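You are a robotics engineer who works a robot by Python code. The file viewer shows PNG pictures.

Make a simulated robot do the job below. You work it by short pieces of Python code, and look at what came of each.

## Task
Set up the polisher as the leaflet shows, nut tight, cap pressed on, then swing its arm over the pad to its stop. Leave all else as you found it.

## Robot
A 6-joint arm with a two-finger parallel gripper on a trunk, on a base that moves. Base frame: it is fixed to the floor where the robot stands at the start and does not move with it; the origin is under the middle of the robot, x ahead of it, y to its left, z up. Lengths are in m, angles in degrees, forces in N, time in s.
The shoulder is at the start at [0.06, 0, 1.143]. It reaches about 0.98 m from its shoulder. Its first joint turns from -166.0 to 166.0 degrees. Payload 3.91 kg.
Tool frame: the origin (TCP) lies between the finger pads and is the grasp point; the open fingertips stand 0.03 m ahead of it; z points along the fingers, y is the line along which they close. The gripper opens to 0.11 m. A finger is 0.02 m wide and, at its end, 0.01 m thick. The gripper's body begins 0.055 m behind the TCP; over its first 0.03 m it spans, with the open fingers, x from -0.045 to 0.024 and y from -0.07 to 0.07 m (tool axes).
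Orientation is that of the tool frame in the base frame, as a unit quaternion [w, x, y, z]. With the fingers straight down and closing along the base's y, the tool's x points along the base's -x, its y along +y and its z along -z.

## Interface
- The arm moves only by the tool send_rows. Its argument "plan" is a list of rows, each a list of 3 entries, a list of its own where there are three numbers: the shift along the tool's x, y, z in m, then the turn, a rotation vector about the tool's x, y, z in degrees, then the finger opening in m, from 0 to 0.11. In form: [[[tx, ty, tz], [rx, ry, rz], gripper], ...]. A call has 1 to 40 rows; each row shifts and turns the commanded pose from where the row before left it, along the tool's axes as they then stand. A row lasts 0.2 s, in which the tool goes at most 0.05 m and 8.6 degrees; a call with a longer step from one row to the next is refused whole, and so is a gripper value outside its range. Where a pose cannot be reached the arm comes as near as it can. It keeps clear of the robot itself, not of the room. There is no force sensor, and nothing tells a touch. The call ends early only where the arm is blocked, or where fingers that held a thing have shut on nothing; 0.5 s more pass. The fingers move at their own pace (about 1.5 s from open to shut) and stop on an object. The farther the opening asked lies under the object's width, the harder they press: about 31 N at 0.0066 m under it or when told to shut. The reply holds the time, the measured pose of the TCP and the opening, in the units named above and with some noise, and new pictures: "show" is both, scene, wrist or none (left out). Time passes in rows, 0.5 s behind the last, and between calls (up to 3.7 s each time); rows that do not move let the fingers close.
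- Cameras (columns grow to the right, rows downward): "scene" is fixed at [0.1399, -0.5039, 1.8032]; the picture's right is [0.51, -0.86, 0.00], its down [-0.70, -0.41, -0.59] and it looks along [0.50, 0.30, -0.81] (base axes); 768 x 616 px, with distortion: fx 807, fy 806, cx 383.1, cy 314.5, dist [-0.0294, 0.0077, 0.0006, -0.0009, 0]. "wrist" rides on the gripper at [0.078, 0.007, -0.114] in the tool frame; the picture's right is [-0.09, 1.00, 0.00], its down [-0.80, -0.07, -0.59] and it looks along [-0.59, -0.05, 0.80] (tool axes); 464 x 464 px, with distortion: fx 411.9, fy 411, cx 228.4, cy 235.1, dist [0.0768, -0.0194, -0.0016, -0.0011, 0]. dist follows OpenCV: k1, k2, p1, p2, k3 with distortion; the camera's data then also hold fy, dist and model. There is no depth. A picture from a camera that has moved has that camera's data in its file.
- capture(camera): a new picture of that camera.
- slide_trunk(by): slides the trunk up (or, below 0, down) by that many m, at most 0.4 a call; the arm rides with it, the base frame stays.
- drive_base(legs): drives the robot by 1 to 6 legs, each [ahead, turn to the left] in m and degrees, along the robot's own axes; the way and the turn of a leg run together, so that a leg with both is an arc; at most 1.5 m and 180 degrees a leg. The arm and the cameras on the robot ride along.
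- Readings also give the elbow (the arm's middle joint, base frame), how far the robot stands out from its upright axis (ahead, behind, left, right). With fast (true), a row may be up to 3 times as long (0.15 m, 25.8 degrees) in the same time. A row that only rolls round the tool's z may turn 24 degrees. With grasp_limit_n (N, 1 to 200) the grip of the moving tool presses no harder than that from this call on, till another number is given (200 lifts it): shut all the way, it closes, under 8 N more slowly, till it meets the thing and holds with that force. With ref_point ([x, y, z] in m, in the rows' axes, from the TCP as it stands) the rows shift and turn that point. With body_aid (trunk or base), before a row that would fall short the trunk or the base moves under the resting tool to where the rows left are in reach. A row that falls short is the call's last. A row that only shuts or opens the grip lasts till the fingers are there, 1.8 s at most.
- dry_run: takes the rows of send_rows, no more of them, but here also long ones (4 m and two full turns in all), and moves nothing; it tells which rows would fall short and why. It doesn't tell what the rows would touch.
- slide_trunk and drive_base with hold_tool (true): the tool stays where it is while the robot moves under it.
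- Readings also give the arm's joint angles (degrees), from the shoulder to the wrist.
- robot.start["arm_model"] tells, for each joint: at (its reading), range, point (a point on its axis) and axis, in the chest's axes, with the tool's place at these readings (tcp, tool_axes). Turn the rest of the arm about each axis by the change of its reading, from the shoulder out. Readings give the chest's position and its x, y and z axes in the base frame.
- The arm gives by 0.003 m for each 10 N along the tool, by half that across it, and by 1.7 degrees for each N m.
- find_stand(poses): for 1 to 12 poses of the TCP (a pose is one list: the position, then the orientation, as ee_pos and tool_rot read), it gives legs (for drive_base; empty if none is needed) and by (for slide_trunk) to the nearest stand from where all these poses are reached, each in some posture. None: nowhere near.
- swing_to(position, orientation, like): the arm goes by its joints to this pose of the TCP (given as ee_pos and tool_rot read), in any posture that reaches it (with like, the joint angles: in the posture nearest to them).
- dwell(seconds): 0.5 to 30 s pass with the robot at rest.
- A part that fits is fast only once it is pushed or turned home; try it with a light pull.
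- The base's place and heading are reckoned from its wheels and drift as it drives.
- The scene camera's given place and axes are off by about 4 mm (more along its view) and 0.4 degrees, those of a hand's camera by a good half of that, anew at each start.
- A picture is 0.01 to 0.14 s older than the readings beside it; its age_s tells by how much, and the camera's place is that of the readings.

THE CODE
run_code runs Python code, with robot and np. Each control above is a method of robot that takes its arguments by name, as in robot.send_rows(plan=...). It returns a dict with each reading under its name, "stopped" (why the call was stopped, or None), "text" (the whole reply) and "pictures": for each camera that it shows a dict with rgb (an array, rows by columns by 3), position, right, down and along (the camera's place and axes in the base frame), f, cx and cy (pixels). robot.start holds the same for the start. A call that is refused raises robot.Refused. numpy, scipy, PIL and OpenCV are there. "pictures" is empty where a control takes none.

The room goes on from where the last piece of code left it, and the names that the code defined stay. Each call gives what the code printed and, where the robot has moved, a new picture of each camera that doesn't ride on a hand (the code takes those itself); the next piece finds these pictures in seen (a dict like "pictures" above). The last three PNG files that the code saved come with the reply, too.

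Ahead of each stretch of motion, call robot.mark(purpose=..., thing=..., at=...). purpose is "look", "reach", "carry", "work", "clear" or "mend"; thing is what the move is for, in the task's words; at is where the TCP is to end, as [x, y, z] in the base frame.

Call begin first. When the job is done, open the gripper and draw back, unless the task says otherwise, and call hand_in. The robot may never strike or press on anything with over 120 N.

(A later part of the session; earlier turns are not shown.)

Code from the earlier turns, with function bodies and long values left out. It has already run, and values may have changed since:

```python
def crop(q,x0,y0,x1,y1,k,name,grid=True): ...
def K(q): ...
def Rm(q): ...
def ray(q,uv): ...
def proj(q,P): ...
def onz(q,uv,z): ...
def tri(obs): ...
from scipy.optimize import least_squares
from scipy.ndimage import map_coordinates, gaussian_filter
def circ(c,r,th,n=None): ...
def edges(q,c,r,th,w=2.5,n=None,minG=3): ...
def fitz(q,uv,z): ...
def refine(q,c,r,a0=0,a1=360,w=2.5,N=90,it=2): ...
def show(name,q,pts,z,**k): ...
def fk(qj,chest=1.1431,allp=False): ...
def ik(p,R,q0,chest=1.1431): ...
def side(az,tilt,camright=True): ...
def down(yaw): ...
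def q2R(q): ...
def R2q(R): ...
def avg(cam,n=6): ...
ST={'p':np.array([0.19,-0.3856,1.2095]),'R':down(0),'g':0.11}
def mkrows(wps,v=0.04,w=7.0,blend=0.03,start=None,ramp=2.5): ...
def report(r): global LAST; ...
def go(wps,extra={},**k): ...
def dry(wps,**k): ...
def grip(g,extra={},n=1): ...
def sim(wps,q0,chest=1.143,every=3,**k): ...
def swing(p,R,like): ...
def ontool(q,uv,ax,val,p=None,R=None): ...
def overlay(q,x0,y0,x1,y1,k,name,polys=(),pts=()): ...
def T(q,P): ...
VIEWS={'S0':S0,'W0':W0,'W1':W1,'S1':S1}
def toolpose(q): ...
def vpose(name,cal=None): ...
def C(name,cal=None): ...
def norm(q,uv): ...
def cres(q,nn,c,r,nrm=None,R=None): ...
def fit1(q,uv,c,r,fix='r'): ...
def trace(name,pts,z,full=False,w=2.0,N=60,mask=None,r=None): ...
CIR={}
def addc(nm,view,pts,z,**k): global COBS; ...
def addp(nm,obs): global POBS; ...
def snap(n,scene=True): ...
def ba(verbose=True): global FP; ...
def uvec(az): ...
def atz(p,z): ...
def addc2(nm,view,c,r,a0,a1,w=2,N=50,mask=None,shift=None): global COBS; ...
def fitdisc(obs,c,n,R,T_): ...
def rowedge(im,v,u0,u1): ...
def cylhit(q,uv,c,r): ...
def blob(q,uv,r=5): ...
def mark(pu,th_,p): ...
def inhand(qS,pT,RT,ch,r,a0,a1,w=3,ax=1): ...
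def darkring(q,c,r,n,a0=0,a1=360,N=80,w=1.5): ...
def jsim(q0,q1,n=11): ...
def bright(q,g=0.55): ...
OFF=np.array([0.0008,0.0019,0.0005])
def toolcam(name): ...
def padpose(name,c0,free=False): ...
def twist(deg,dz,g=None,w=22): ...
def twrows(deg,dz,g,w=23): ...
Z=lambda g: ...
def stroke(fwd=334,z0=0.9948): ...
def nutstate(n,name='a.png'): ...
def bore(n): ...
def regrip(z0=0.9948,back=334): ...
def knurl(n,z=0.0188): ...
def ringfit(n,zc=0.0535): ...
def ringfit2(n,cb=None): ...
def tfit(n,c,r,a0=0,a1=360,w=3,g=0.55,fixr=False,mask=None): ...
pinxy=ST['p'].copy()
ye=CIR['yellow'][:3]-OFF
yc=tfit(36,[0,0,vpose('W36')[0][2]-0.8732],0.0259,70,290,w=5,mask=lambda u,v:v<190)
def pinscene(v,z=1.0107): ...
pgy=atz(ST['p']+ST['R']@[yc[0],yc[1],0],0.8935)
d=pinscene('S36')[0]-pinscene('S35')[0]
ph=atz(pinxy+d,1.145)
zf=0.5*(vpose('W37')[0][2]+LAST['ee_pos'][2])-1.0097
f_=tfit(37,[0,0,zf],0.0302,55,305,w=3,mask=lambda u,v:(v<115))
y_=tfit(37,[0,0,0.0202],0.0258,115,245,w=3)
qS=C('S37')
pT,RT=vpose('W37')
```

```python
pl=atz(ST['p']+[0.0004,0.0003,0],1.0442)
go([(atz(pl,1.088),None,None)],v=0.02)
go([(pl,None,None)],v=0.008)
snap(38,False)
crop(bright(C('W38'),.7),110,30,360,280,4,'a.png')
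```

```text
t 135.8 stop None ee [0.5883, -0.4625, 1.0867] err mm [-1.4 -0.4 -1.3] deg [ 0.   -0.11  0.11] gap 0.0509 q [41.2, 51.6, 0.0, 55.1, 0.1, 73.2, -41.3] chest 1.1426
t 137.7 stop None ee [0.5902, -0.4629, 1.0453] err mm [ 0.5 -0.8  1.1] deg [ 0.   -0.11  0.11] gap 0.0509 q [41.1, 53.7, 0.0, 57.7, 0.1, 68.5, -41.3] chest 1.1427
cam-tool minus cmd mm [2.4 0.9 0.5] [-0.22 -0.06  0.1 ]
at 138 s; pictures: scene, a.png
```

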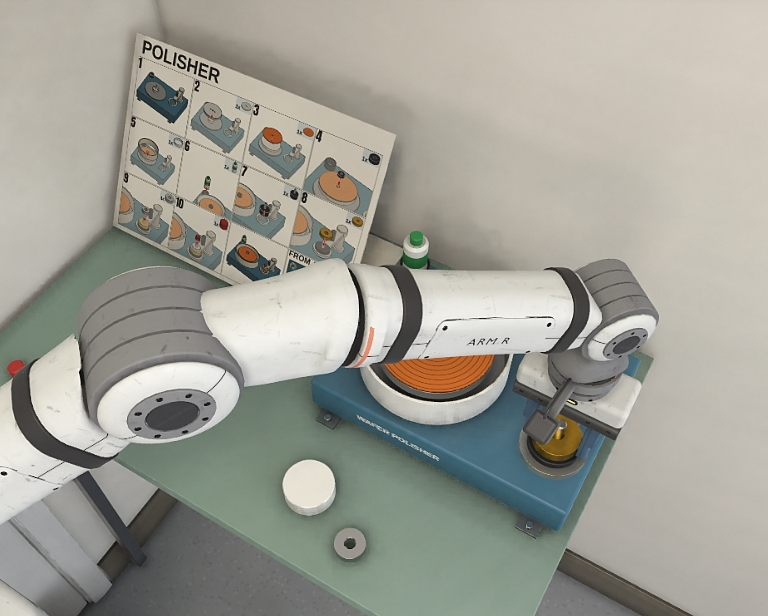

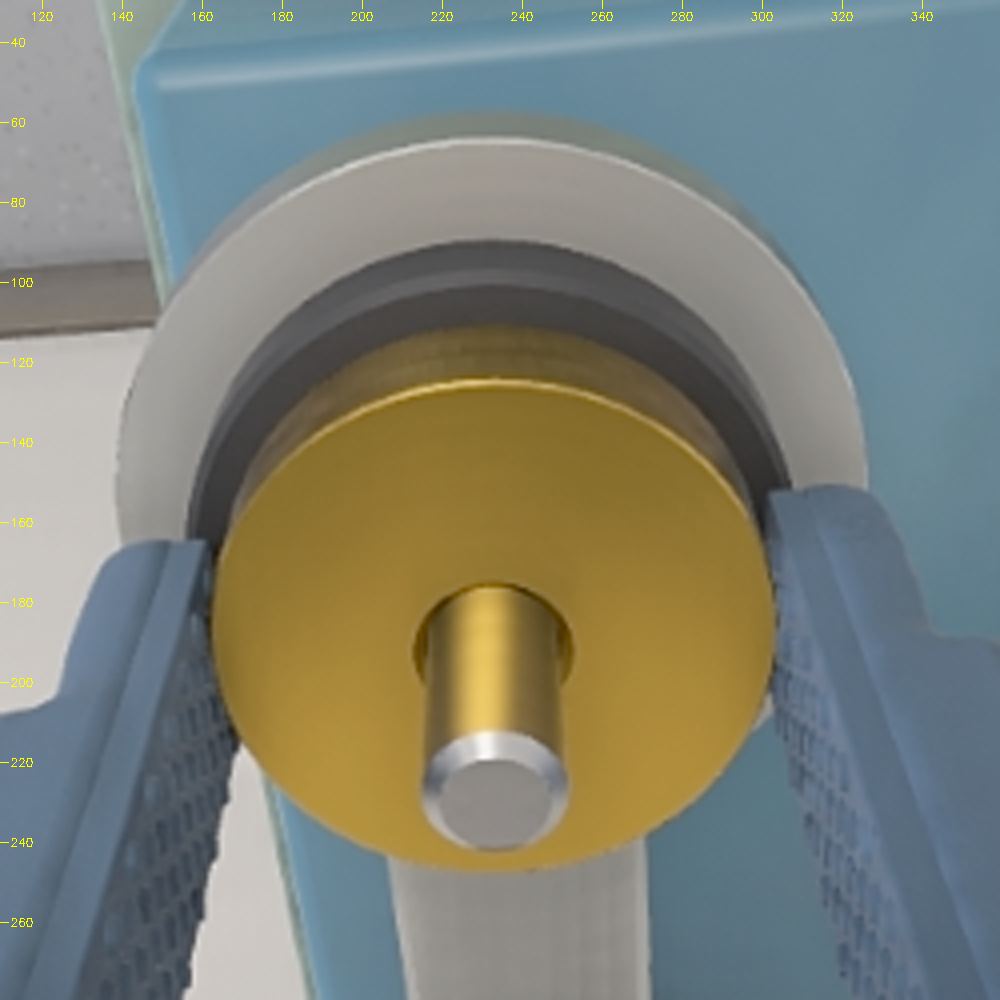

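```python
pinxy=ST['p'].copy()
gr=CIR['greyc'][:3]-np.array([0.0,0.001,0])
mark('clear','yellow weight',atz(ST['p'],1.10))
grip(0.062)
mark('reach','grey weight',atz(gr,0.8935))
go([(atz(ST['p'],1.112),None,None),(atz(gr,1.05),None,None),(atz(gr,0.965),None,None)],blend=0.025)
snap(39);print(pinscene('S39'))
crop(C('W39'),60,0,410,320,3,'a.png')
gc=tfit(39,[0,0,vpose('W39')[0][2]-0.8733],0.0189,70,290,w=5,mask=lambda u,v:v<190)
```

```text
t 138.5 stop None ee [0.5898, -0.4623, 1.0434] err mm [ 0.1 -0.2 -0.8] deg [ 0.   -0.11  0.11] gap 0.0623 q [41.1, 53.8, 0.0, 57.8, 0.0, 68.3, -41.2] chest 1.1426
t 141.4 stop None ee [0.4169, -0.2997, 0.965] err mm [-2.   0.3  0. ] deg [ 0.   -0.11  0.11] gap 0.0623 q [39.9, 31.4, 0.0, 117.0, 0.1, 31.5, -40.1] chest 1.1426
cam-tool minus cmd mm [0.7 0.3 0.3] [-0.13 -0.06  0.05]
(array([ 0.5915, -0.4613,  1.001 ]), np.float64(0.038383085061539556))
tool mm [ 0.48  0.25 92.  ] D 37.77 60 0.14
at 141 s; pictures: scene, a.png
```

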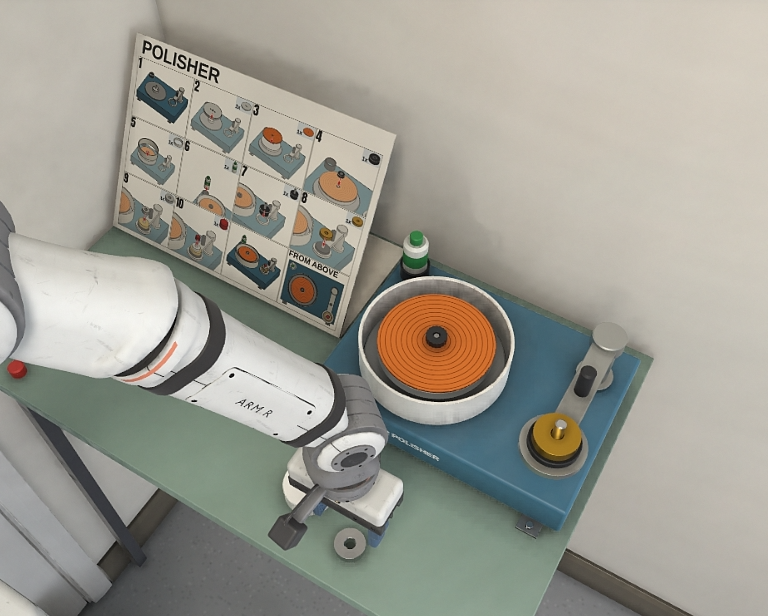

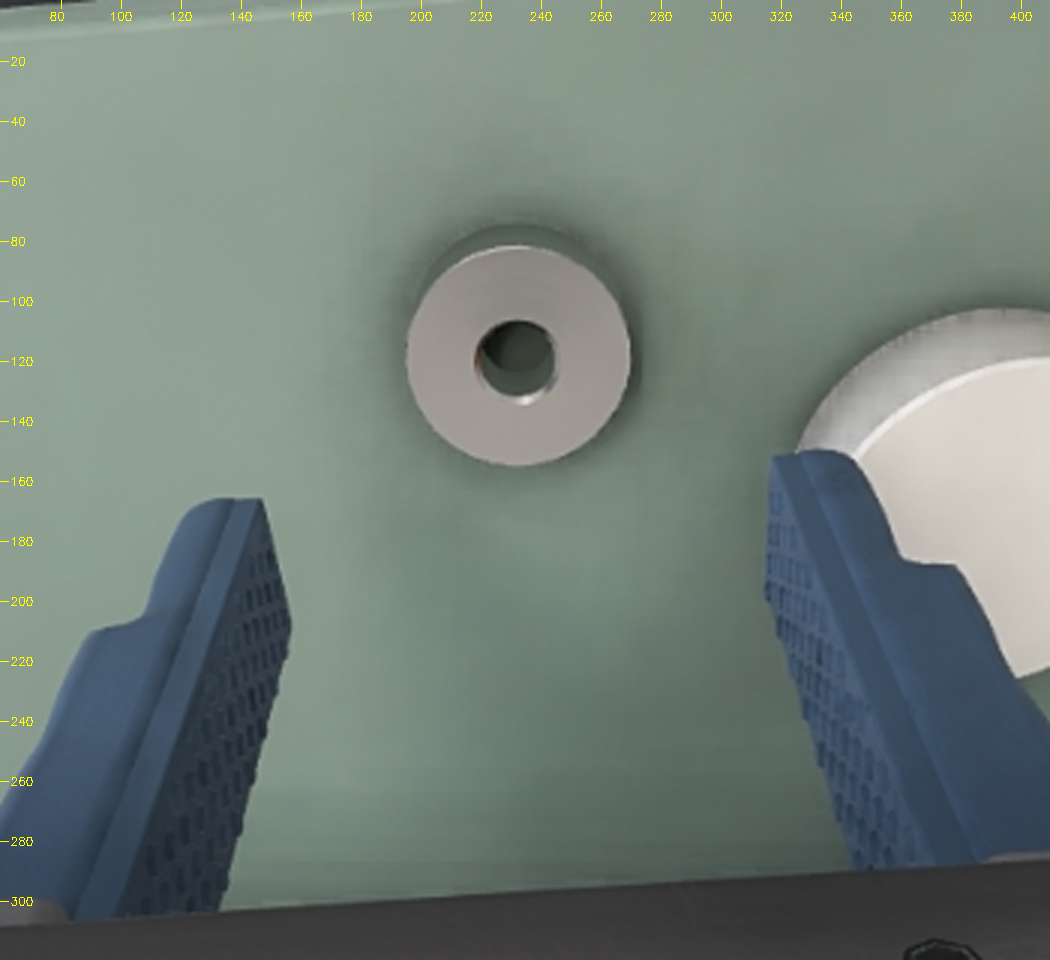

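```python
pgg=atz(ST['p']+ST['R']@[gc[0]+0.0002,gc[1],0],0.8932)
go([(pgg,None,0.054)],v=0.025)
grip(0.0)
ph=atz(pinxy+[-0.0004,0,0],1.105)
mark('carry','grey weight',atz(ph,1.057))
go([(atz(pgg,1.03),None,None),(atz(ph,1.115)+[-0.04,0.04,0],None,None),(ph,None,None)],blend=0.05)
snap(40)
crop(bright(C('W40'),.7),110,30,360,280,4,'a.png')
zz=0.5*(vpose('W40')[0][2]+LAST['ee_pos'][2])
f_=tfit(40,[0,0,zz-1.0097],0.0302,70,290,w=3,mask=lambda u,v:(v<148))
g_=tfit(40,[0,0,0.0198],0.0189,115,245,w=3,fixr=True)
print(ST['R']@(f_-g_))
```

```text
t 143.1 stop None ee [0.4172, -0.2997, 0.8922] err mm [-1.  0. -1.] deg [ 0.   -0.11  0.11] gap 0.0539 q [40.0, 40.3, 0.0, 116.8, 0.1, 22.7, -40.2] chest 1.1426
t 144.6 stop None ee [0.4177, -0.2996, 0.8917] err mm [-0.5  0.1 -1.5] deg [ 0.   -0.11  0.11] gap 0.0366 q [39.9, 40.4, 0.0, 116.7, 0.1, 22.8, -40.1] chest 1.1426
t 147.5 stop None ee [0.5884, -0.4621, 1.1028] err mm [-0.9  0.  -2.2] deg [ 0.   -0.11  0.11] gap 0.0366 q [41.2, 50.7, 0.0, 54.2, 0.0, 74.9, -41.3] chest 1.1426
cam-tool minus cmd mm [-1.1 -0.4 -2.1] [-0.09  0.08  0.06]
tool mm [-1.7  -0.5  93.15] D 60.51 26 0.18
tool mm [-0.45 -0.11 19.8 ] D 37.8 60 0.23
[ 0.0013 -0.0004 -0.0733]
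at 148 s; pictures: scene, a.png
```

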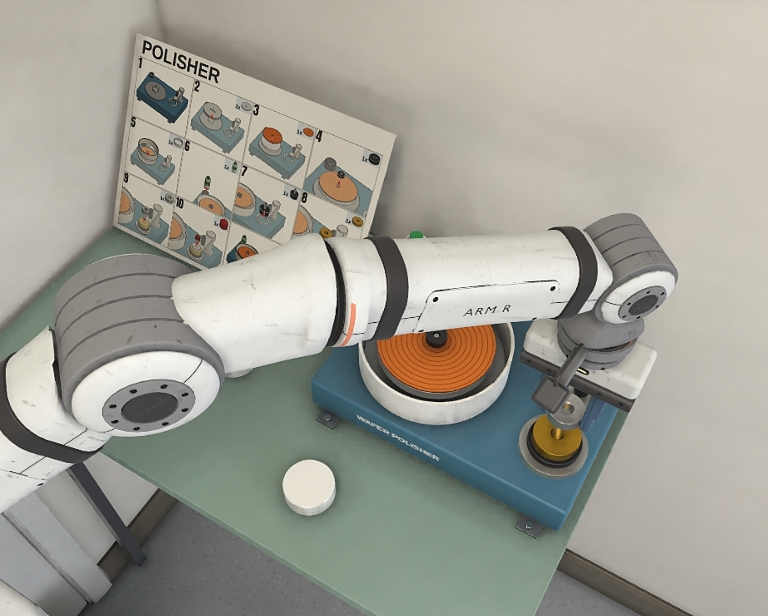

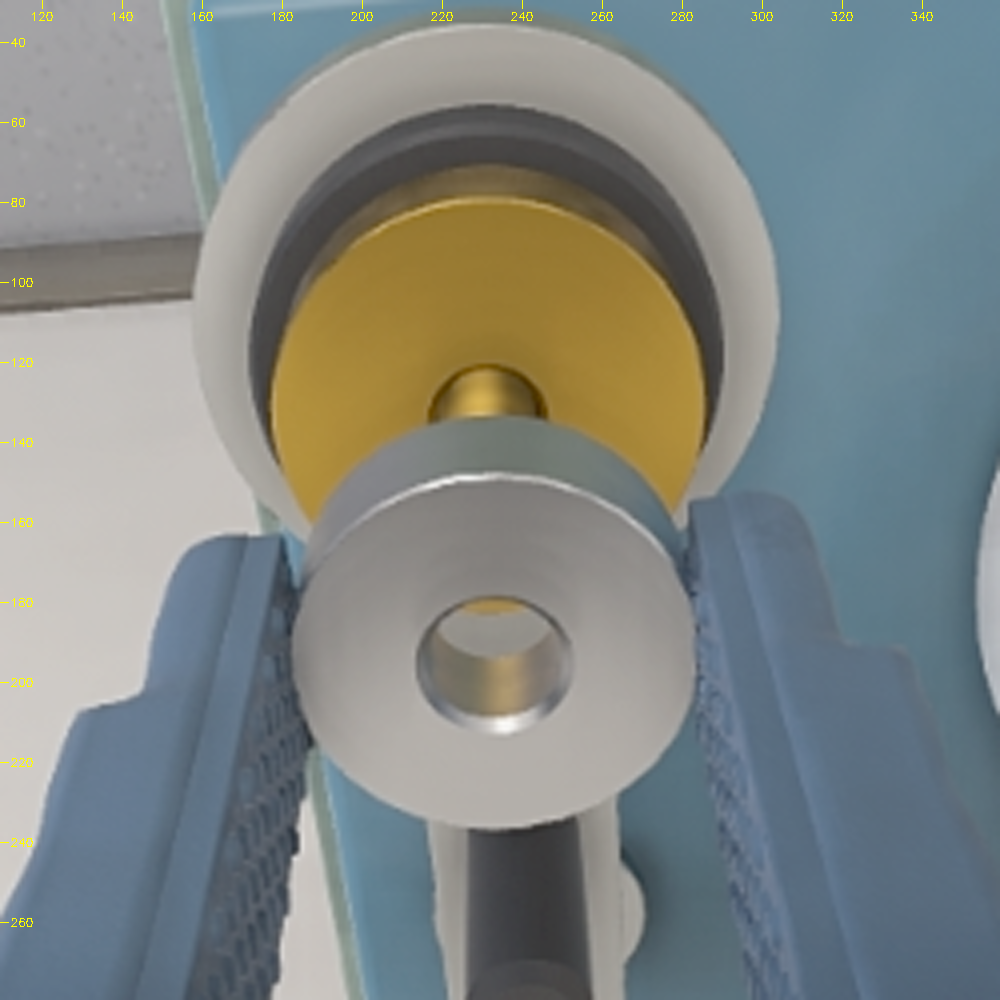

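```python
pl=atz(ST['p']+[0.0012,-0.0004,0],1.0562)
go([(atz(pl,1.092),None,None),(pl,None,None)],v=0.008,blend=0.004)
snap(41,False)
crop(bright(C('W41'),.7),110,30,360,280,4,'a.png')
crop(C('S0'),0,350,40,390,20,'b.png')
for h in(0.012,0.016,0.02): print(h,onz(C('S0'),(15.8,366),0.861+h))
print(onz(C('S0'),(18.5,371.3),0.861))
```

```text
t 149.5 stop None ee [0.5899, -0.4625, 1.0583] err mm [-0.6  0.   2.1] deg [-0.11 -0.11  0.11] gap 0.0366 q [41.1, 53.0, 0.0, 56.9, 0.0, 69.9, -41.3] chest 1.1445
cam-tool minus cmd mm [-1.9  0.   2.4] [-0.26 -0.06  0.01]
0.012 [0.396  0.2253 0.873 ]
0.016 [0.3949 0.2221 0.877 ]
0.02 [0.3938 0.219  0.881 ]
[0.395 0.225 0.861]
at 150 s; pictures: scene, a.png, b.png
```

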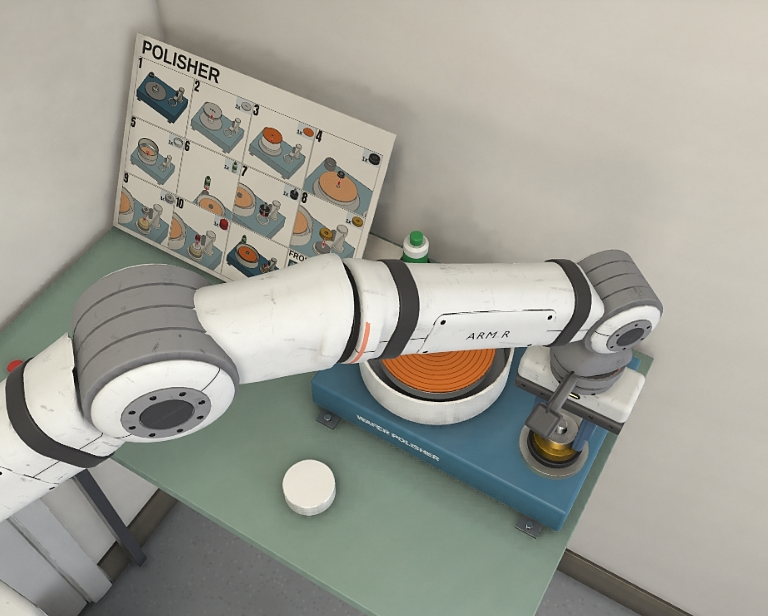

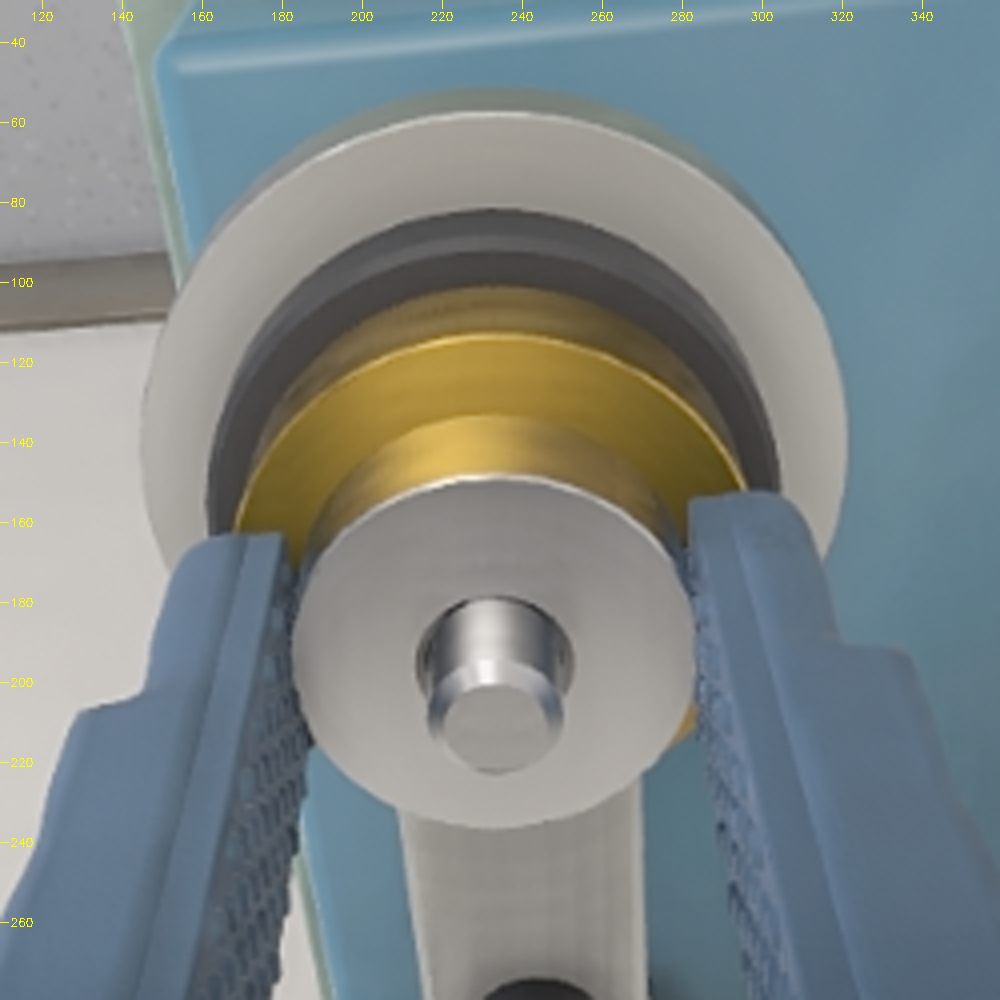

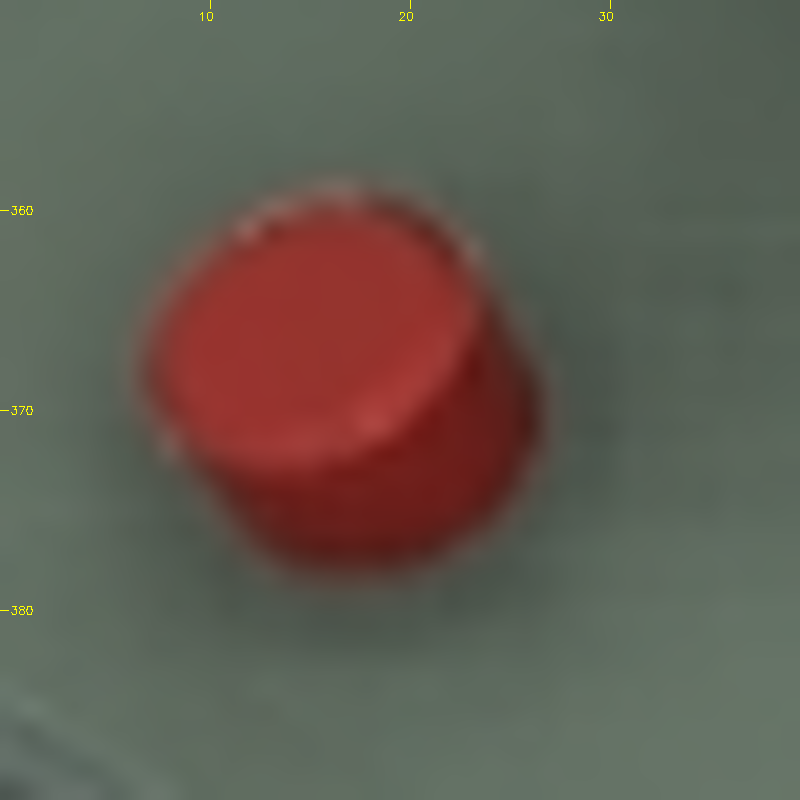

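```python
pinxy=ST['p'].copy()
cap=np.array([0.395,0.2245,0.874])-OFF
mark('clear','grey weight',atz(ST['p'],1.11))
grip(0.048)
mark('reach','cap',atz(cap,0.893))
go([(atz(ST['p'],1.115),None,None),(atz(cap,1.02),None,0.042),(atz(cap,0.955),None,None)],blend=0.025,v=0.045)
snap(42);print(pinscene('S42'))
crop(C('W42'),110,30,360,280,4,'a.png');crop(C('S42'),500,390,610,490,8,'b.png')
cc=tfit(42,[0,0,vpose('W42')[0][2]-0.874],0.011,80,280,w=6)
```

```text
t 150.3 stop None ee [0.5911, -0.4626, 1.0563] err mm [ 0.6 -0.1  0.1] deg [ 0.   -0.11  0.11] gap 0.0484 q [41.1, 53.2, 0.0, 57.0, 0.1, 69.7, -41.3] chest 1.1444
t 155.0 stop None ee [0.3925, 0.2222, 0.9547] err mm [-1.7 -0.4 -0.3] deg [0.   0.11 0.  ] gap 0.0424 q [-33.7, 27.0, 0.0, 129.1, -0.1, 23.9, 33.7] chest 1.1444
cam-tool minus cmd mm [-1.9  0.  -0.6] [-0.14  0.06  0.15]
(array([ 0.5915, -0.4611,  1.001 ]), np.float64(0.038346323079116264))
tool mm [-1.65  1.67 80.44] D 21.98 60 0.11
at 155 s; pictures: scene, a.png, b.png
```

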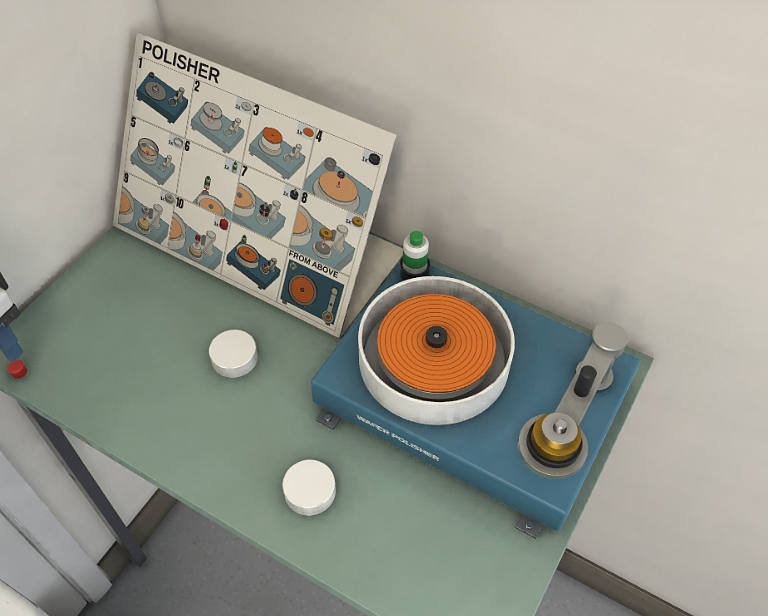

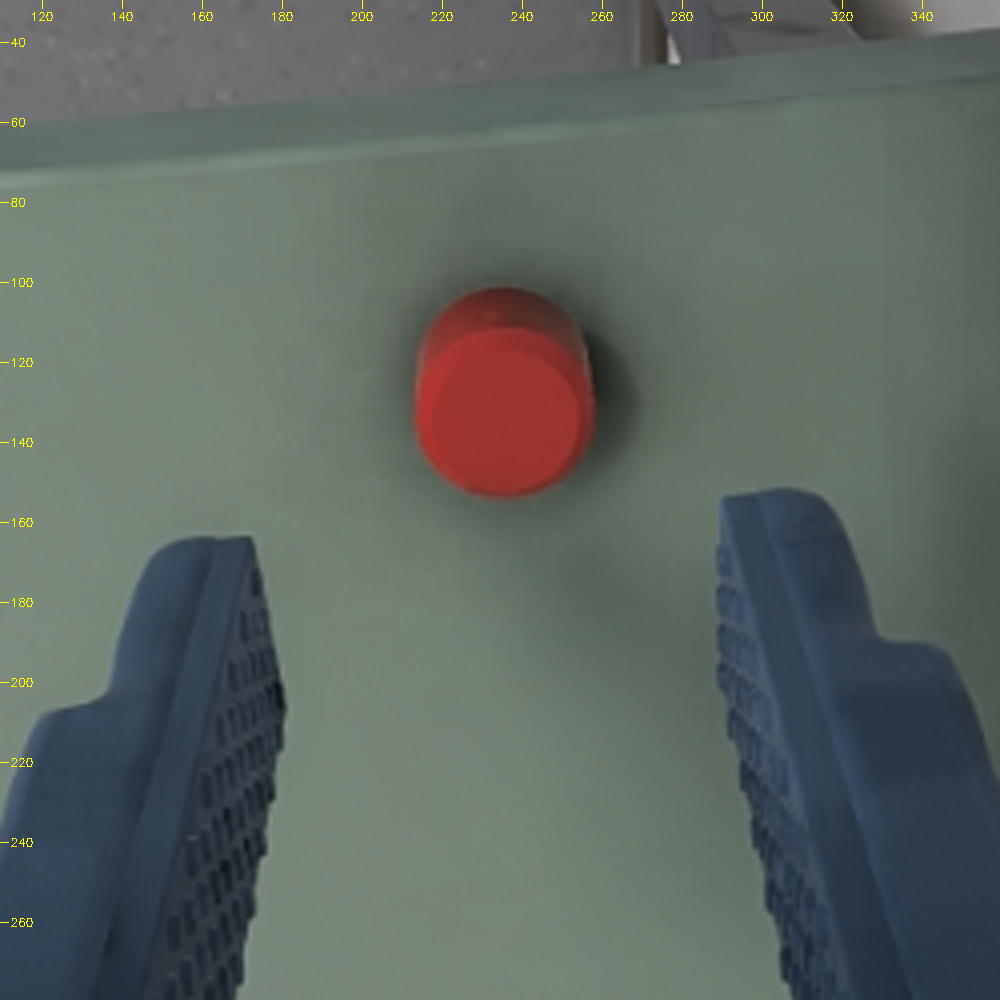

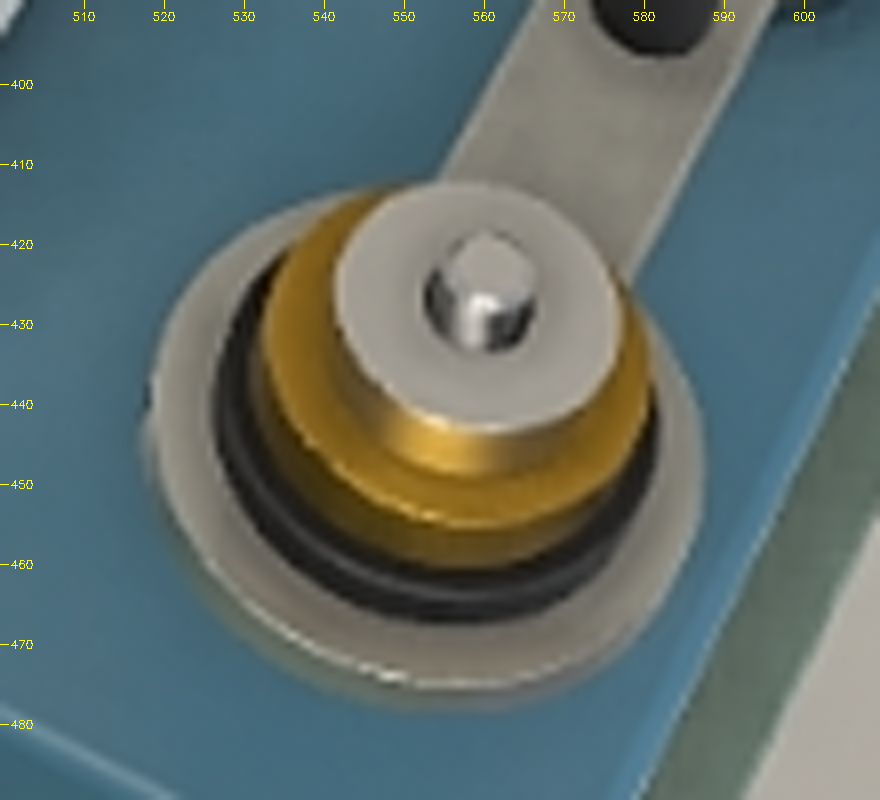

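```python
zt_=vpose('W42')[0][2]-0.861
cb=tfit(42,[cc[0],cc[1],zt_],0.011,-55,55,w=2,fixr=True)
print('cap side top',zt_-cylhit(toolcam('W42'),(235.6,111.2),cb,0.011)[2])
pgk=atz(ST['p']+ST['R']@[(cc[0]+cb[0])/2,cc[1],0],0.8932)
go([(pgk,None,None)],v=0.025)
grip(0.0)
snap(43,False)
ph=atz(pinxy,1.115)
mark('carry','cap',atz(ph,1.069))
go([(atz(pgk,1.02),None,None),(atz(ph,1.122)+[-0.02,0.07,0],None,None),(ph,None,None)],blend=0.05,v=0.045)
snap(44)
crop(bright(C('W44'),.7),110,30,360,280,4,'a.png')
zz=0.5*(vpose('W44')[0][2]+LAST['ee_pos'][2]);zb=vpose('W43')[0][2]-0.861
f_=tfit(44,[0,0,zz-1.0097],0.0302,70,290,w=3,mask=lambda u,v:(v<148))
g_=tfit(44,[0,0,zz-1.037],0.0189,-100,100,w=3,mask=lambda u,v:(v<148))
k_=tfit(44,[0,0,zb],0.011,-55,55,w=3,fixr=True)
k2=tfit(44,[0,0,zb-0.013],0.011,115,245,w=3,fixr=True)
print(ST['R']@(f_-k_))
```

```text
tool mm [-1.66  1.71 93.44] D 22.0 60 0.08
cap side top 0.013414159249055257
t 156.3 stop None ee [0.3936, 0.2267, 0.8912] err mm [-2.3  2.4 -2. ] deg [0.   0.11 0.  ] gap 0.0424 q [-33.9, 36.3, 0.0, 128.2, -0.1, 15.4, 33.9] chest 1.1429
t 157.3 stop None ee [0.3935, 0.2266, 0.8914] err mm [-2.4  2.3 -1.8] deg [0.   0.11 0.  ] gap 0.0208 q [-33.9, 36.3, 0.0, 128.2, -0.1, 15.5, 34.0] chest 1.1429
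cam-tool minus cmd mm [-0.9  1.4 -1.9] [-0.12  0.01  0.03]
t 162.0 stop None ee [0.5889, -0.4623, 1.114] err mm [-1.6  0.2 -1. ] deg [0.   0.11 0.  ] gap 0.0208 q [41.2, 50.8, 0.0, 52.5, 0.0, 76.7, -41.3] chest 1.1429
cam-tool minus cmd mm [ 0.3 -0.5 -1.7] [-0.09 -0.02 -0.02]
tool mm [ -1.17   1.1  103.97] D 60.66 32 0.28
tool mm [-1.11  0.91 76.67] D 38.45 56 0.36
tool mm [ 0.11 -0.01 30.31] D 22.0 60 0.15
tool mm [ 0.15  0.08 17.31] D 22.0 58 0.74
[ 0.0013  0.0011 -0.0737]
at 162 s; pictures: scene, a.png
```

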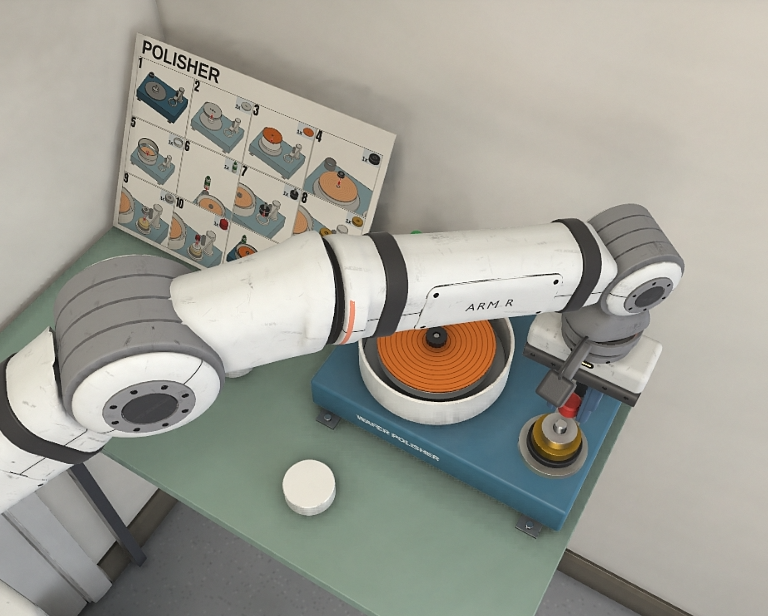

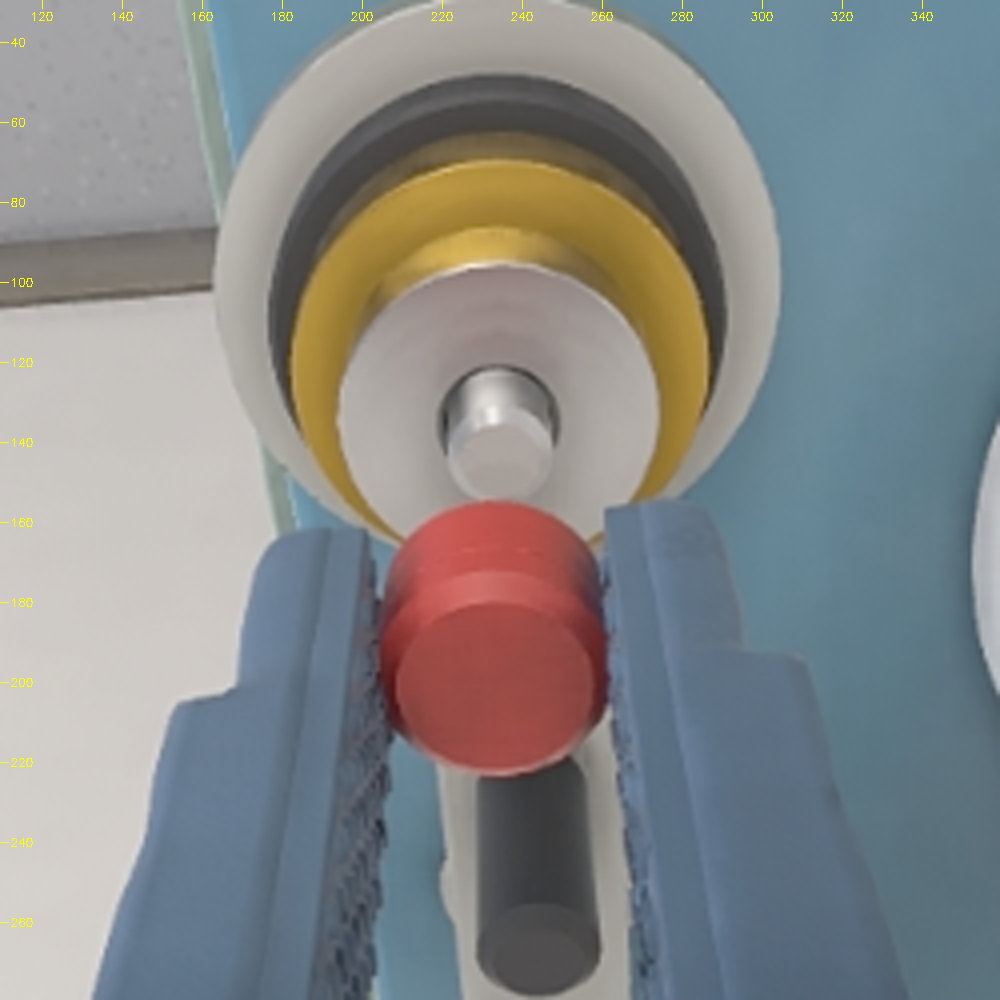

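```python
print(ontool(toolcam('W44'),(234.3,144.7),0,-0.001),cylhit(toolcam('W44'),(233,166.3),k_,0.011))
pl=atz(ST['p']+[0.0011,0.0010,0],1.0825)
go([(pl,None,None)],v=0.01)
snap(45,False)
def stack(n,zf0):
    """flange place in the tool frame from its known diameter, with the held cap's lower edge"""
    q=bright(toolcam('W%d'%n));c=np.array([0,0,zf0])
    for w_ in(4,1.5):
        e=edges(q,c,0.0302,np.radians(np.r_[66:100:1,260:294:1]),w_);e=e[(e[:,0]<176)|(e[:,0]>292)]
        e2=edges(q,c+[0,0,.0078],0.0302,np.radians(np.r_[-45:45:2]),w_)
        n1,n2=norm(q,e),norm(q,e2);s=least_squares(lambda x:np.r_[cres(q,n1,x,0.0302),cres(q,n2,x+[0,0,.0078],0.0302)],c,x_scale=.001,loss='soft_l1',f_scale=.3);c=s.x
    im=VIEWS['W%d'%n]['rgb'].astype(float);g=im[:,230:237,0].mean(1)-im[:,230:237,1].mean(1);d=gaussian_filter(g,.8,order=1);i=140+np.argmax(d[140:175]);j=205+np.argmin(d[205:250])
    sub=lambda i:round(i+0.5*(d[i-1]-d[i+1])/(d[i-1]-2*d[i]+d[i+1]),2)
    print('flange in tool',(c*1e3).round(2),np.std(s.fun).round(2),'cap edges',sub(i),sub(j));return c
stack(35,0.035)
c45=stack(45,1.0812-1.0097)
crop(bright(C('W45'),.7),110,30,360,280,4,'a.png')
```

```text
[-0.001   0.0008  0.0659] [0.0111 0.0008 0.0212]
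t 163.7 stop None ee [0.591, -0.4623, 1.0813] err mm [-0.6 -0.8 -1.2] deg [0.   0.11 0.  ] gap 0.0208 q [41.1, 52.1, 0.0, 55.1, 0.0, 72.8, -41.1] chest 1.1429
cam-tool minus cmd mm [-0.   0.3 -1.2] [-0.11  0.02 -0.  ]
flange in tool [ 0.09 -0.1  34.93] 0.11 cap edges 167.95 242.44
flange in tool [ 1.15 -0.47 70.69] 0.1 cap edges 154.81 223.3
at 164 s; pictures: scene, a.png
```

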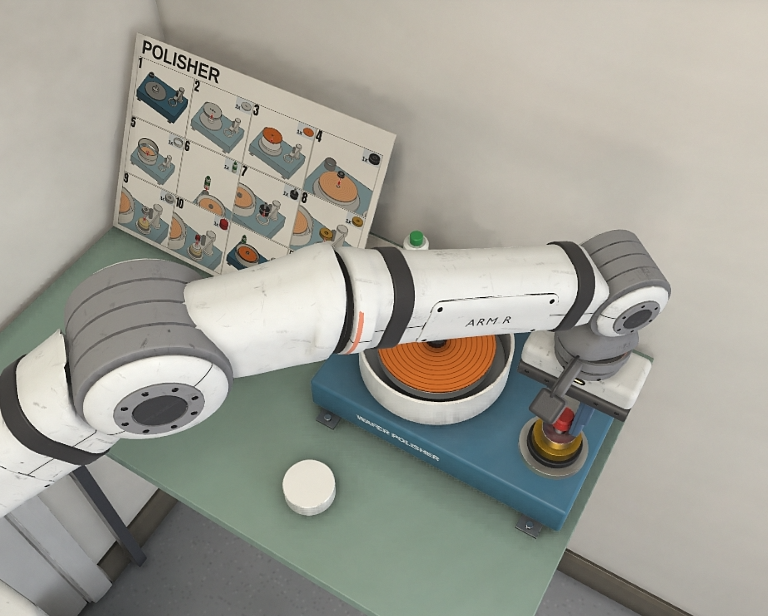

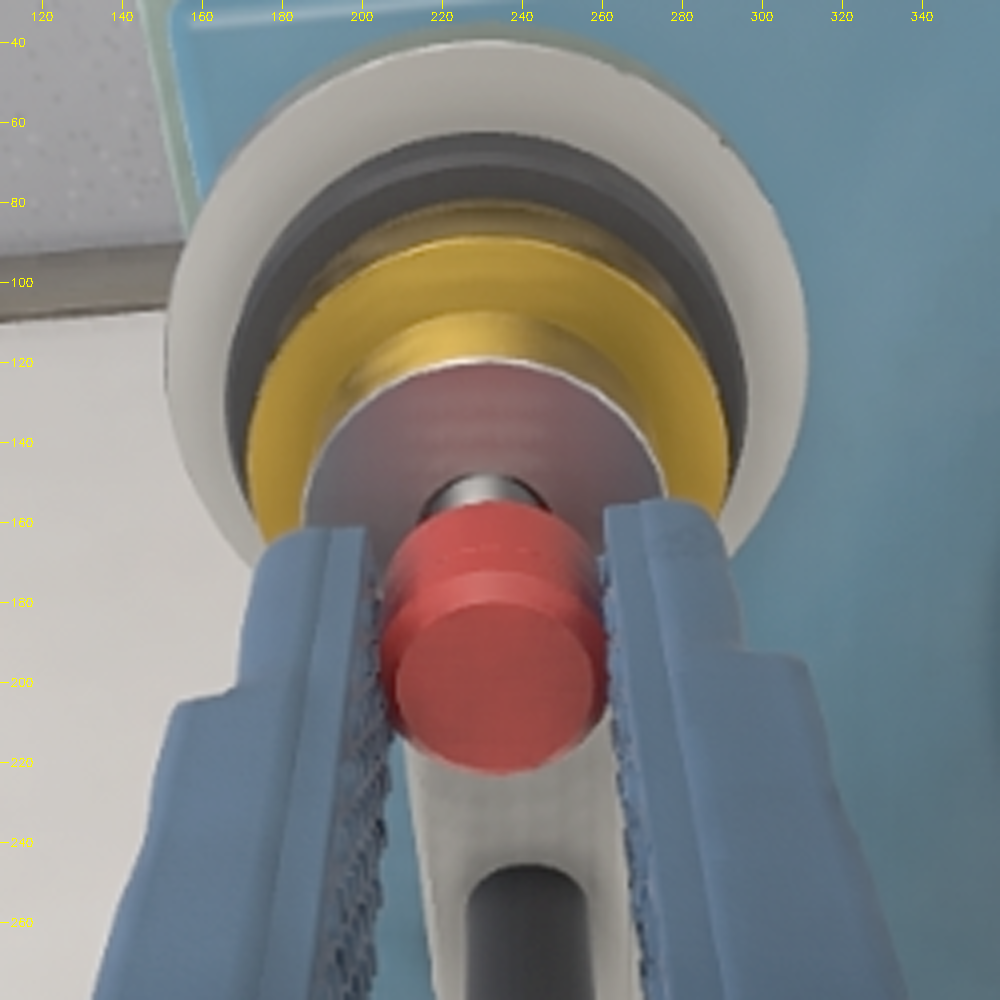

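```python
pl=atz(ST['p']+[-0.0007,-0.0003,0],1.066)
mark('work','cap',atz(pl,1.070))
go([(atz(pl,1.0812),None,None),(pl,None,None)],v=0.003,blend=0.001)
snap(46,False)
c46=stack(46,LAST['ee_pos'][2]-1.0102)
crop(bright(C('W46'),.7),110,30,360,280,4,'a.png')
```

```text
t 165.4 stop None ee [0.5881, -0.4617, 1.0718] err mm [-2.8  0.1  5.8] deg [-0.11 -0.23  0.11] gap 0.0208 q [41.1, 52.4, 0.0, 56.1, -0.1, 71.2, -41.1] chest 1.1437
cam-tool minus cmd mm [-1.4  0.3  6.3] [-0.34  0.01 -0.03]
flange in tool [-0.87  0.16 61.22] 0.1 cap edges 154.86 223.49
at 165 s; pictures: scene, a.png
```

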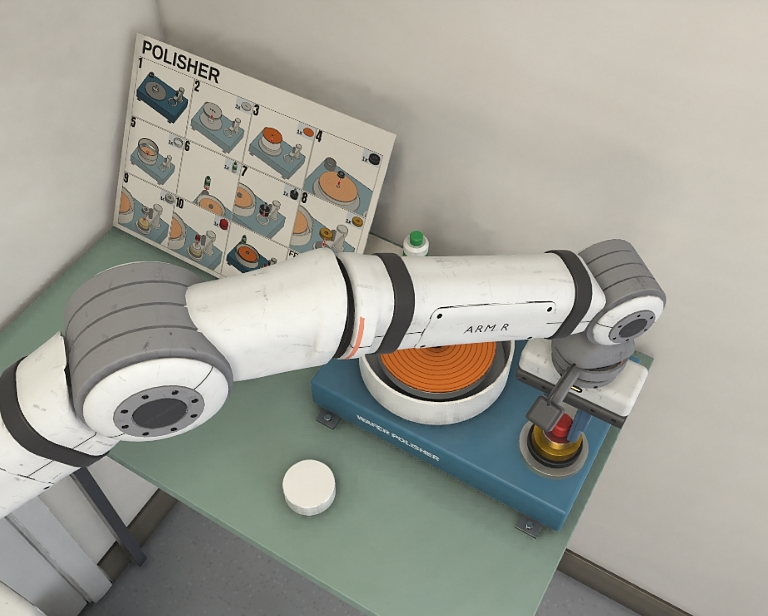

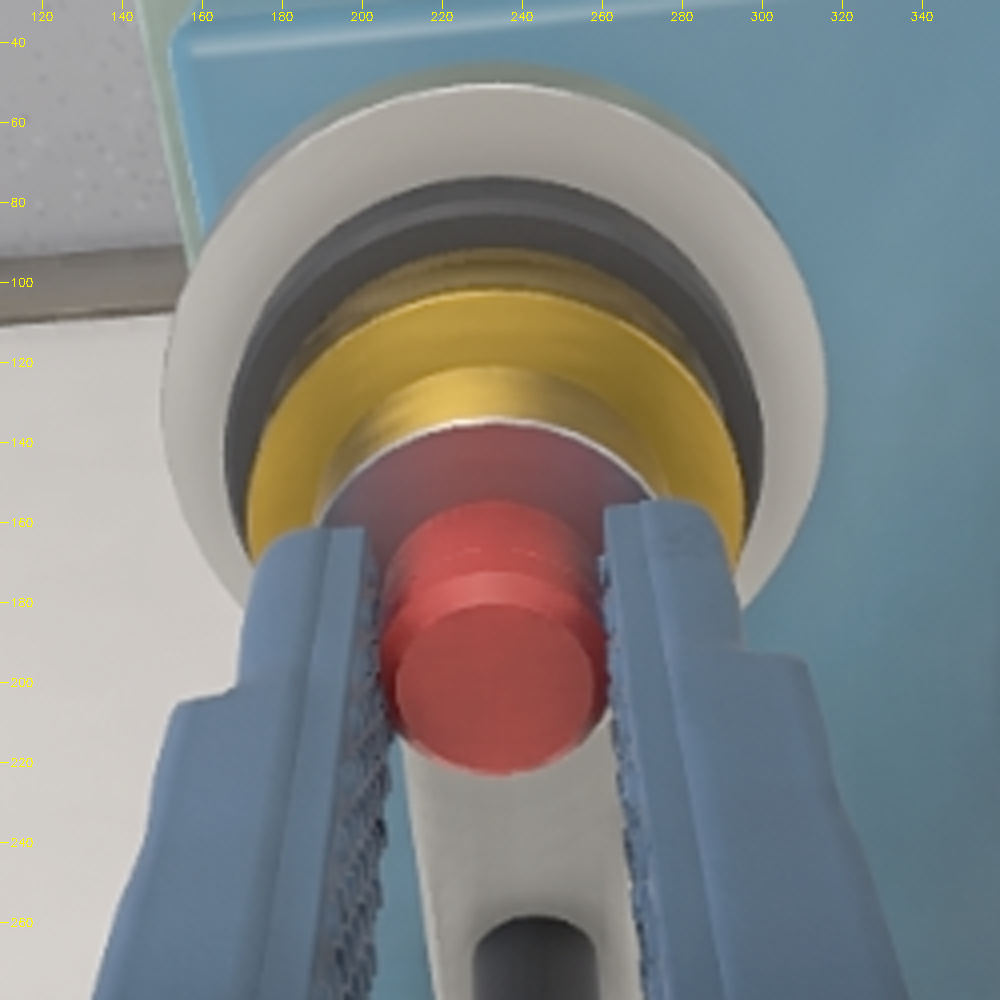

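```python
go([(atz(ST['p']+[0.0007,0,0],1.062),None,None)],v=0.002)
snap(47,False)
c47=stack(47,LAST['ee_pos'][2]-1.0102)
crop(bright(C('W47'),.7),110,30,360,280,4,'a.png')
```

```text
t 166.5 stop None ee [0.5881, -0.4617, 1.0718] err mm [-3.5  0.1  9.8] deg [-0.23 -0.23  0.11] gap 0.0208 q [41.1, 52.6, 0.0, 55.9, -0.1, 71.3, -41.2] chest 1.1433
cam-tool minus cmd mm [-2.1  0.3 10.3] [-0.37 -0.03 -0.03]
flange in tool [-0.86  0.18 61.25] 0.1 cap edges 154.85 223.47
at 167 s; pictures: scene, a.png
```

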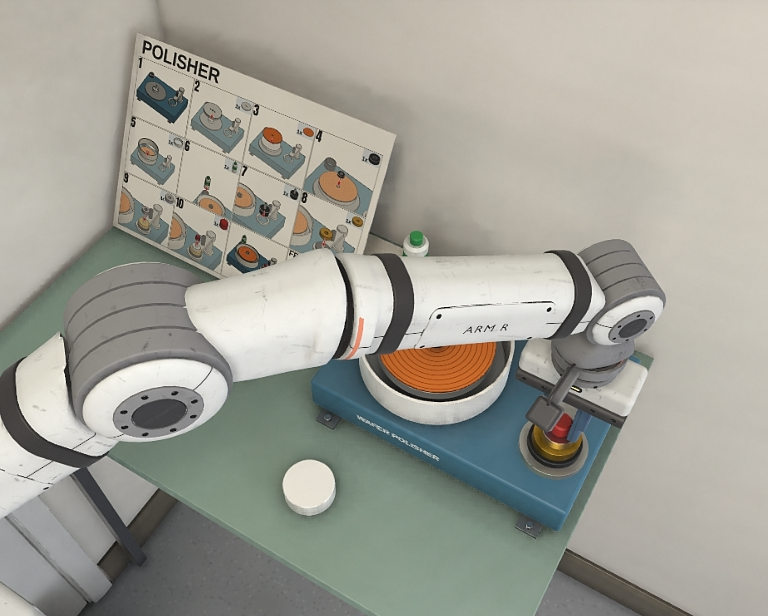

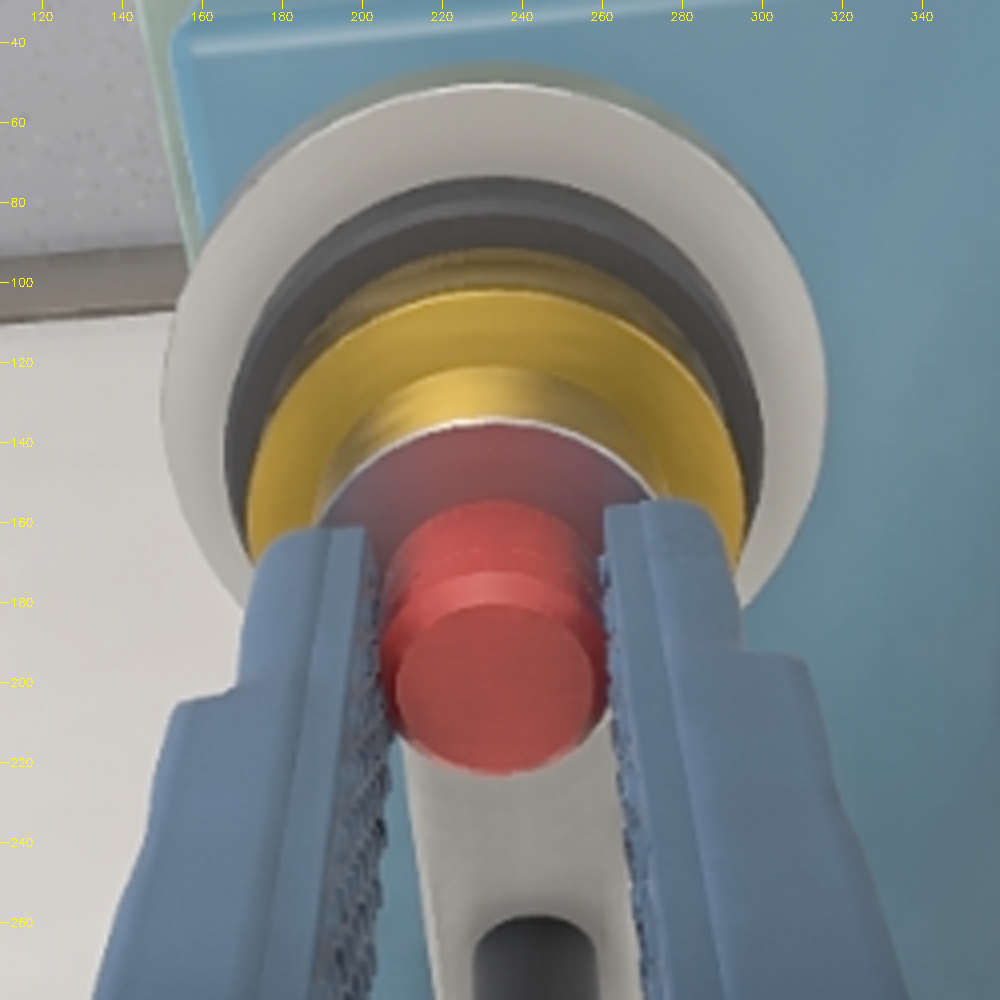

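```python
go([(np.array([0.5900,ST['p'][1],1.0762]),None,None)],v=0.004)
snap(48,False)
c48=stack(48,0.062)
crop(bright(C('W48'),.7),110,30,360,280,4,'a.png')
for n in(47,48):
    g=VIEWS['W%d'%n]['rgb'].astype(float)[:,230:237].mean(1);d=np.linalg.norm(gaussian_filter(g,(.8,0),order=(1,0)),axis=1)
    print(n,[round(float(i+0.5*(d[i-1]-d[i+1])/(d[i-1]-2*d[i]+d[i+1])),1) for i in range(35,160) if d[i]>d[i-1] and d[i]>d[i+1] and d[i]>7])
```

```text
t 167.9 stop None ee [0.5895, -0.4622, 1.0724] err mm [-0.5 -0.4 -3.8] deg [0.   0.11 0.11] gap 0.0208 q [41.1, 52.4, 0.0, 55.9, -0.2, 71.8, -41.1] chest 1.1427
cam-tool minus cmd mm [-0.4 -0.4 -4.4] [-0.19  0.3   0.08]
flange in tool [-0.75  0.1  61.2 ] 0.11 cap edges 154.8 223.48
47 [36.4, 44.8, 50.1, 51.7, 73.5, 79.1, 82.9, 91.6, 94.0, 97.3, 102.0, 121.2, 133.1, 135.5, 154.9]
48 [37.3, 44.5, 49.5, 51.9, 73.3, 79.0, 82.8, 91.4, 94.0, 97.2, 102.0, 121.1, 133.1, 135.5, 154.9]
at 168 s; pictures: scene, a.png
```

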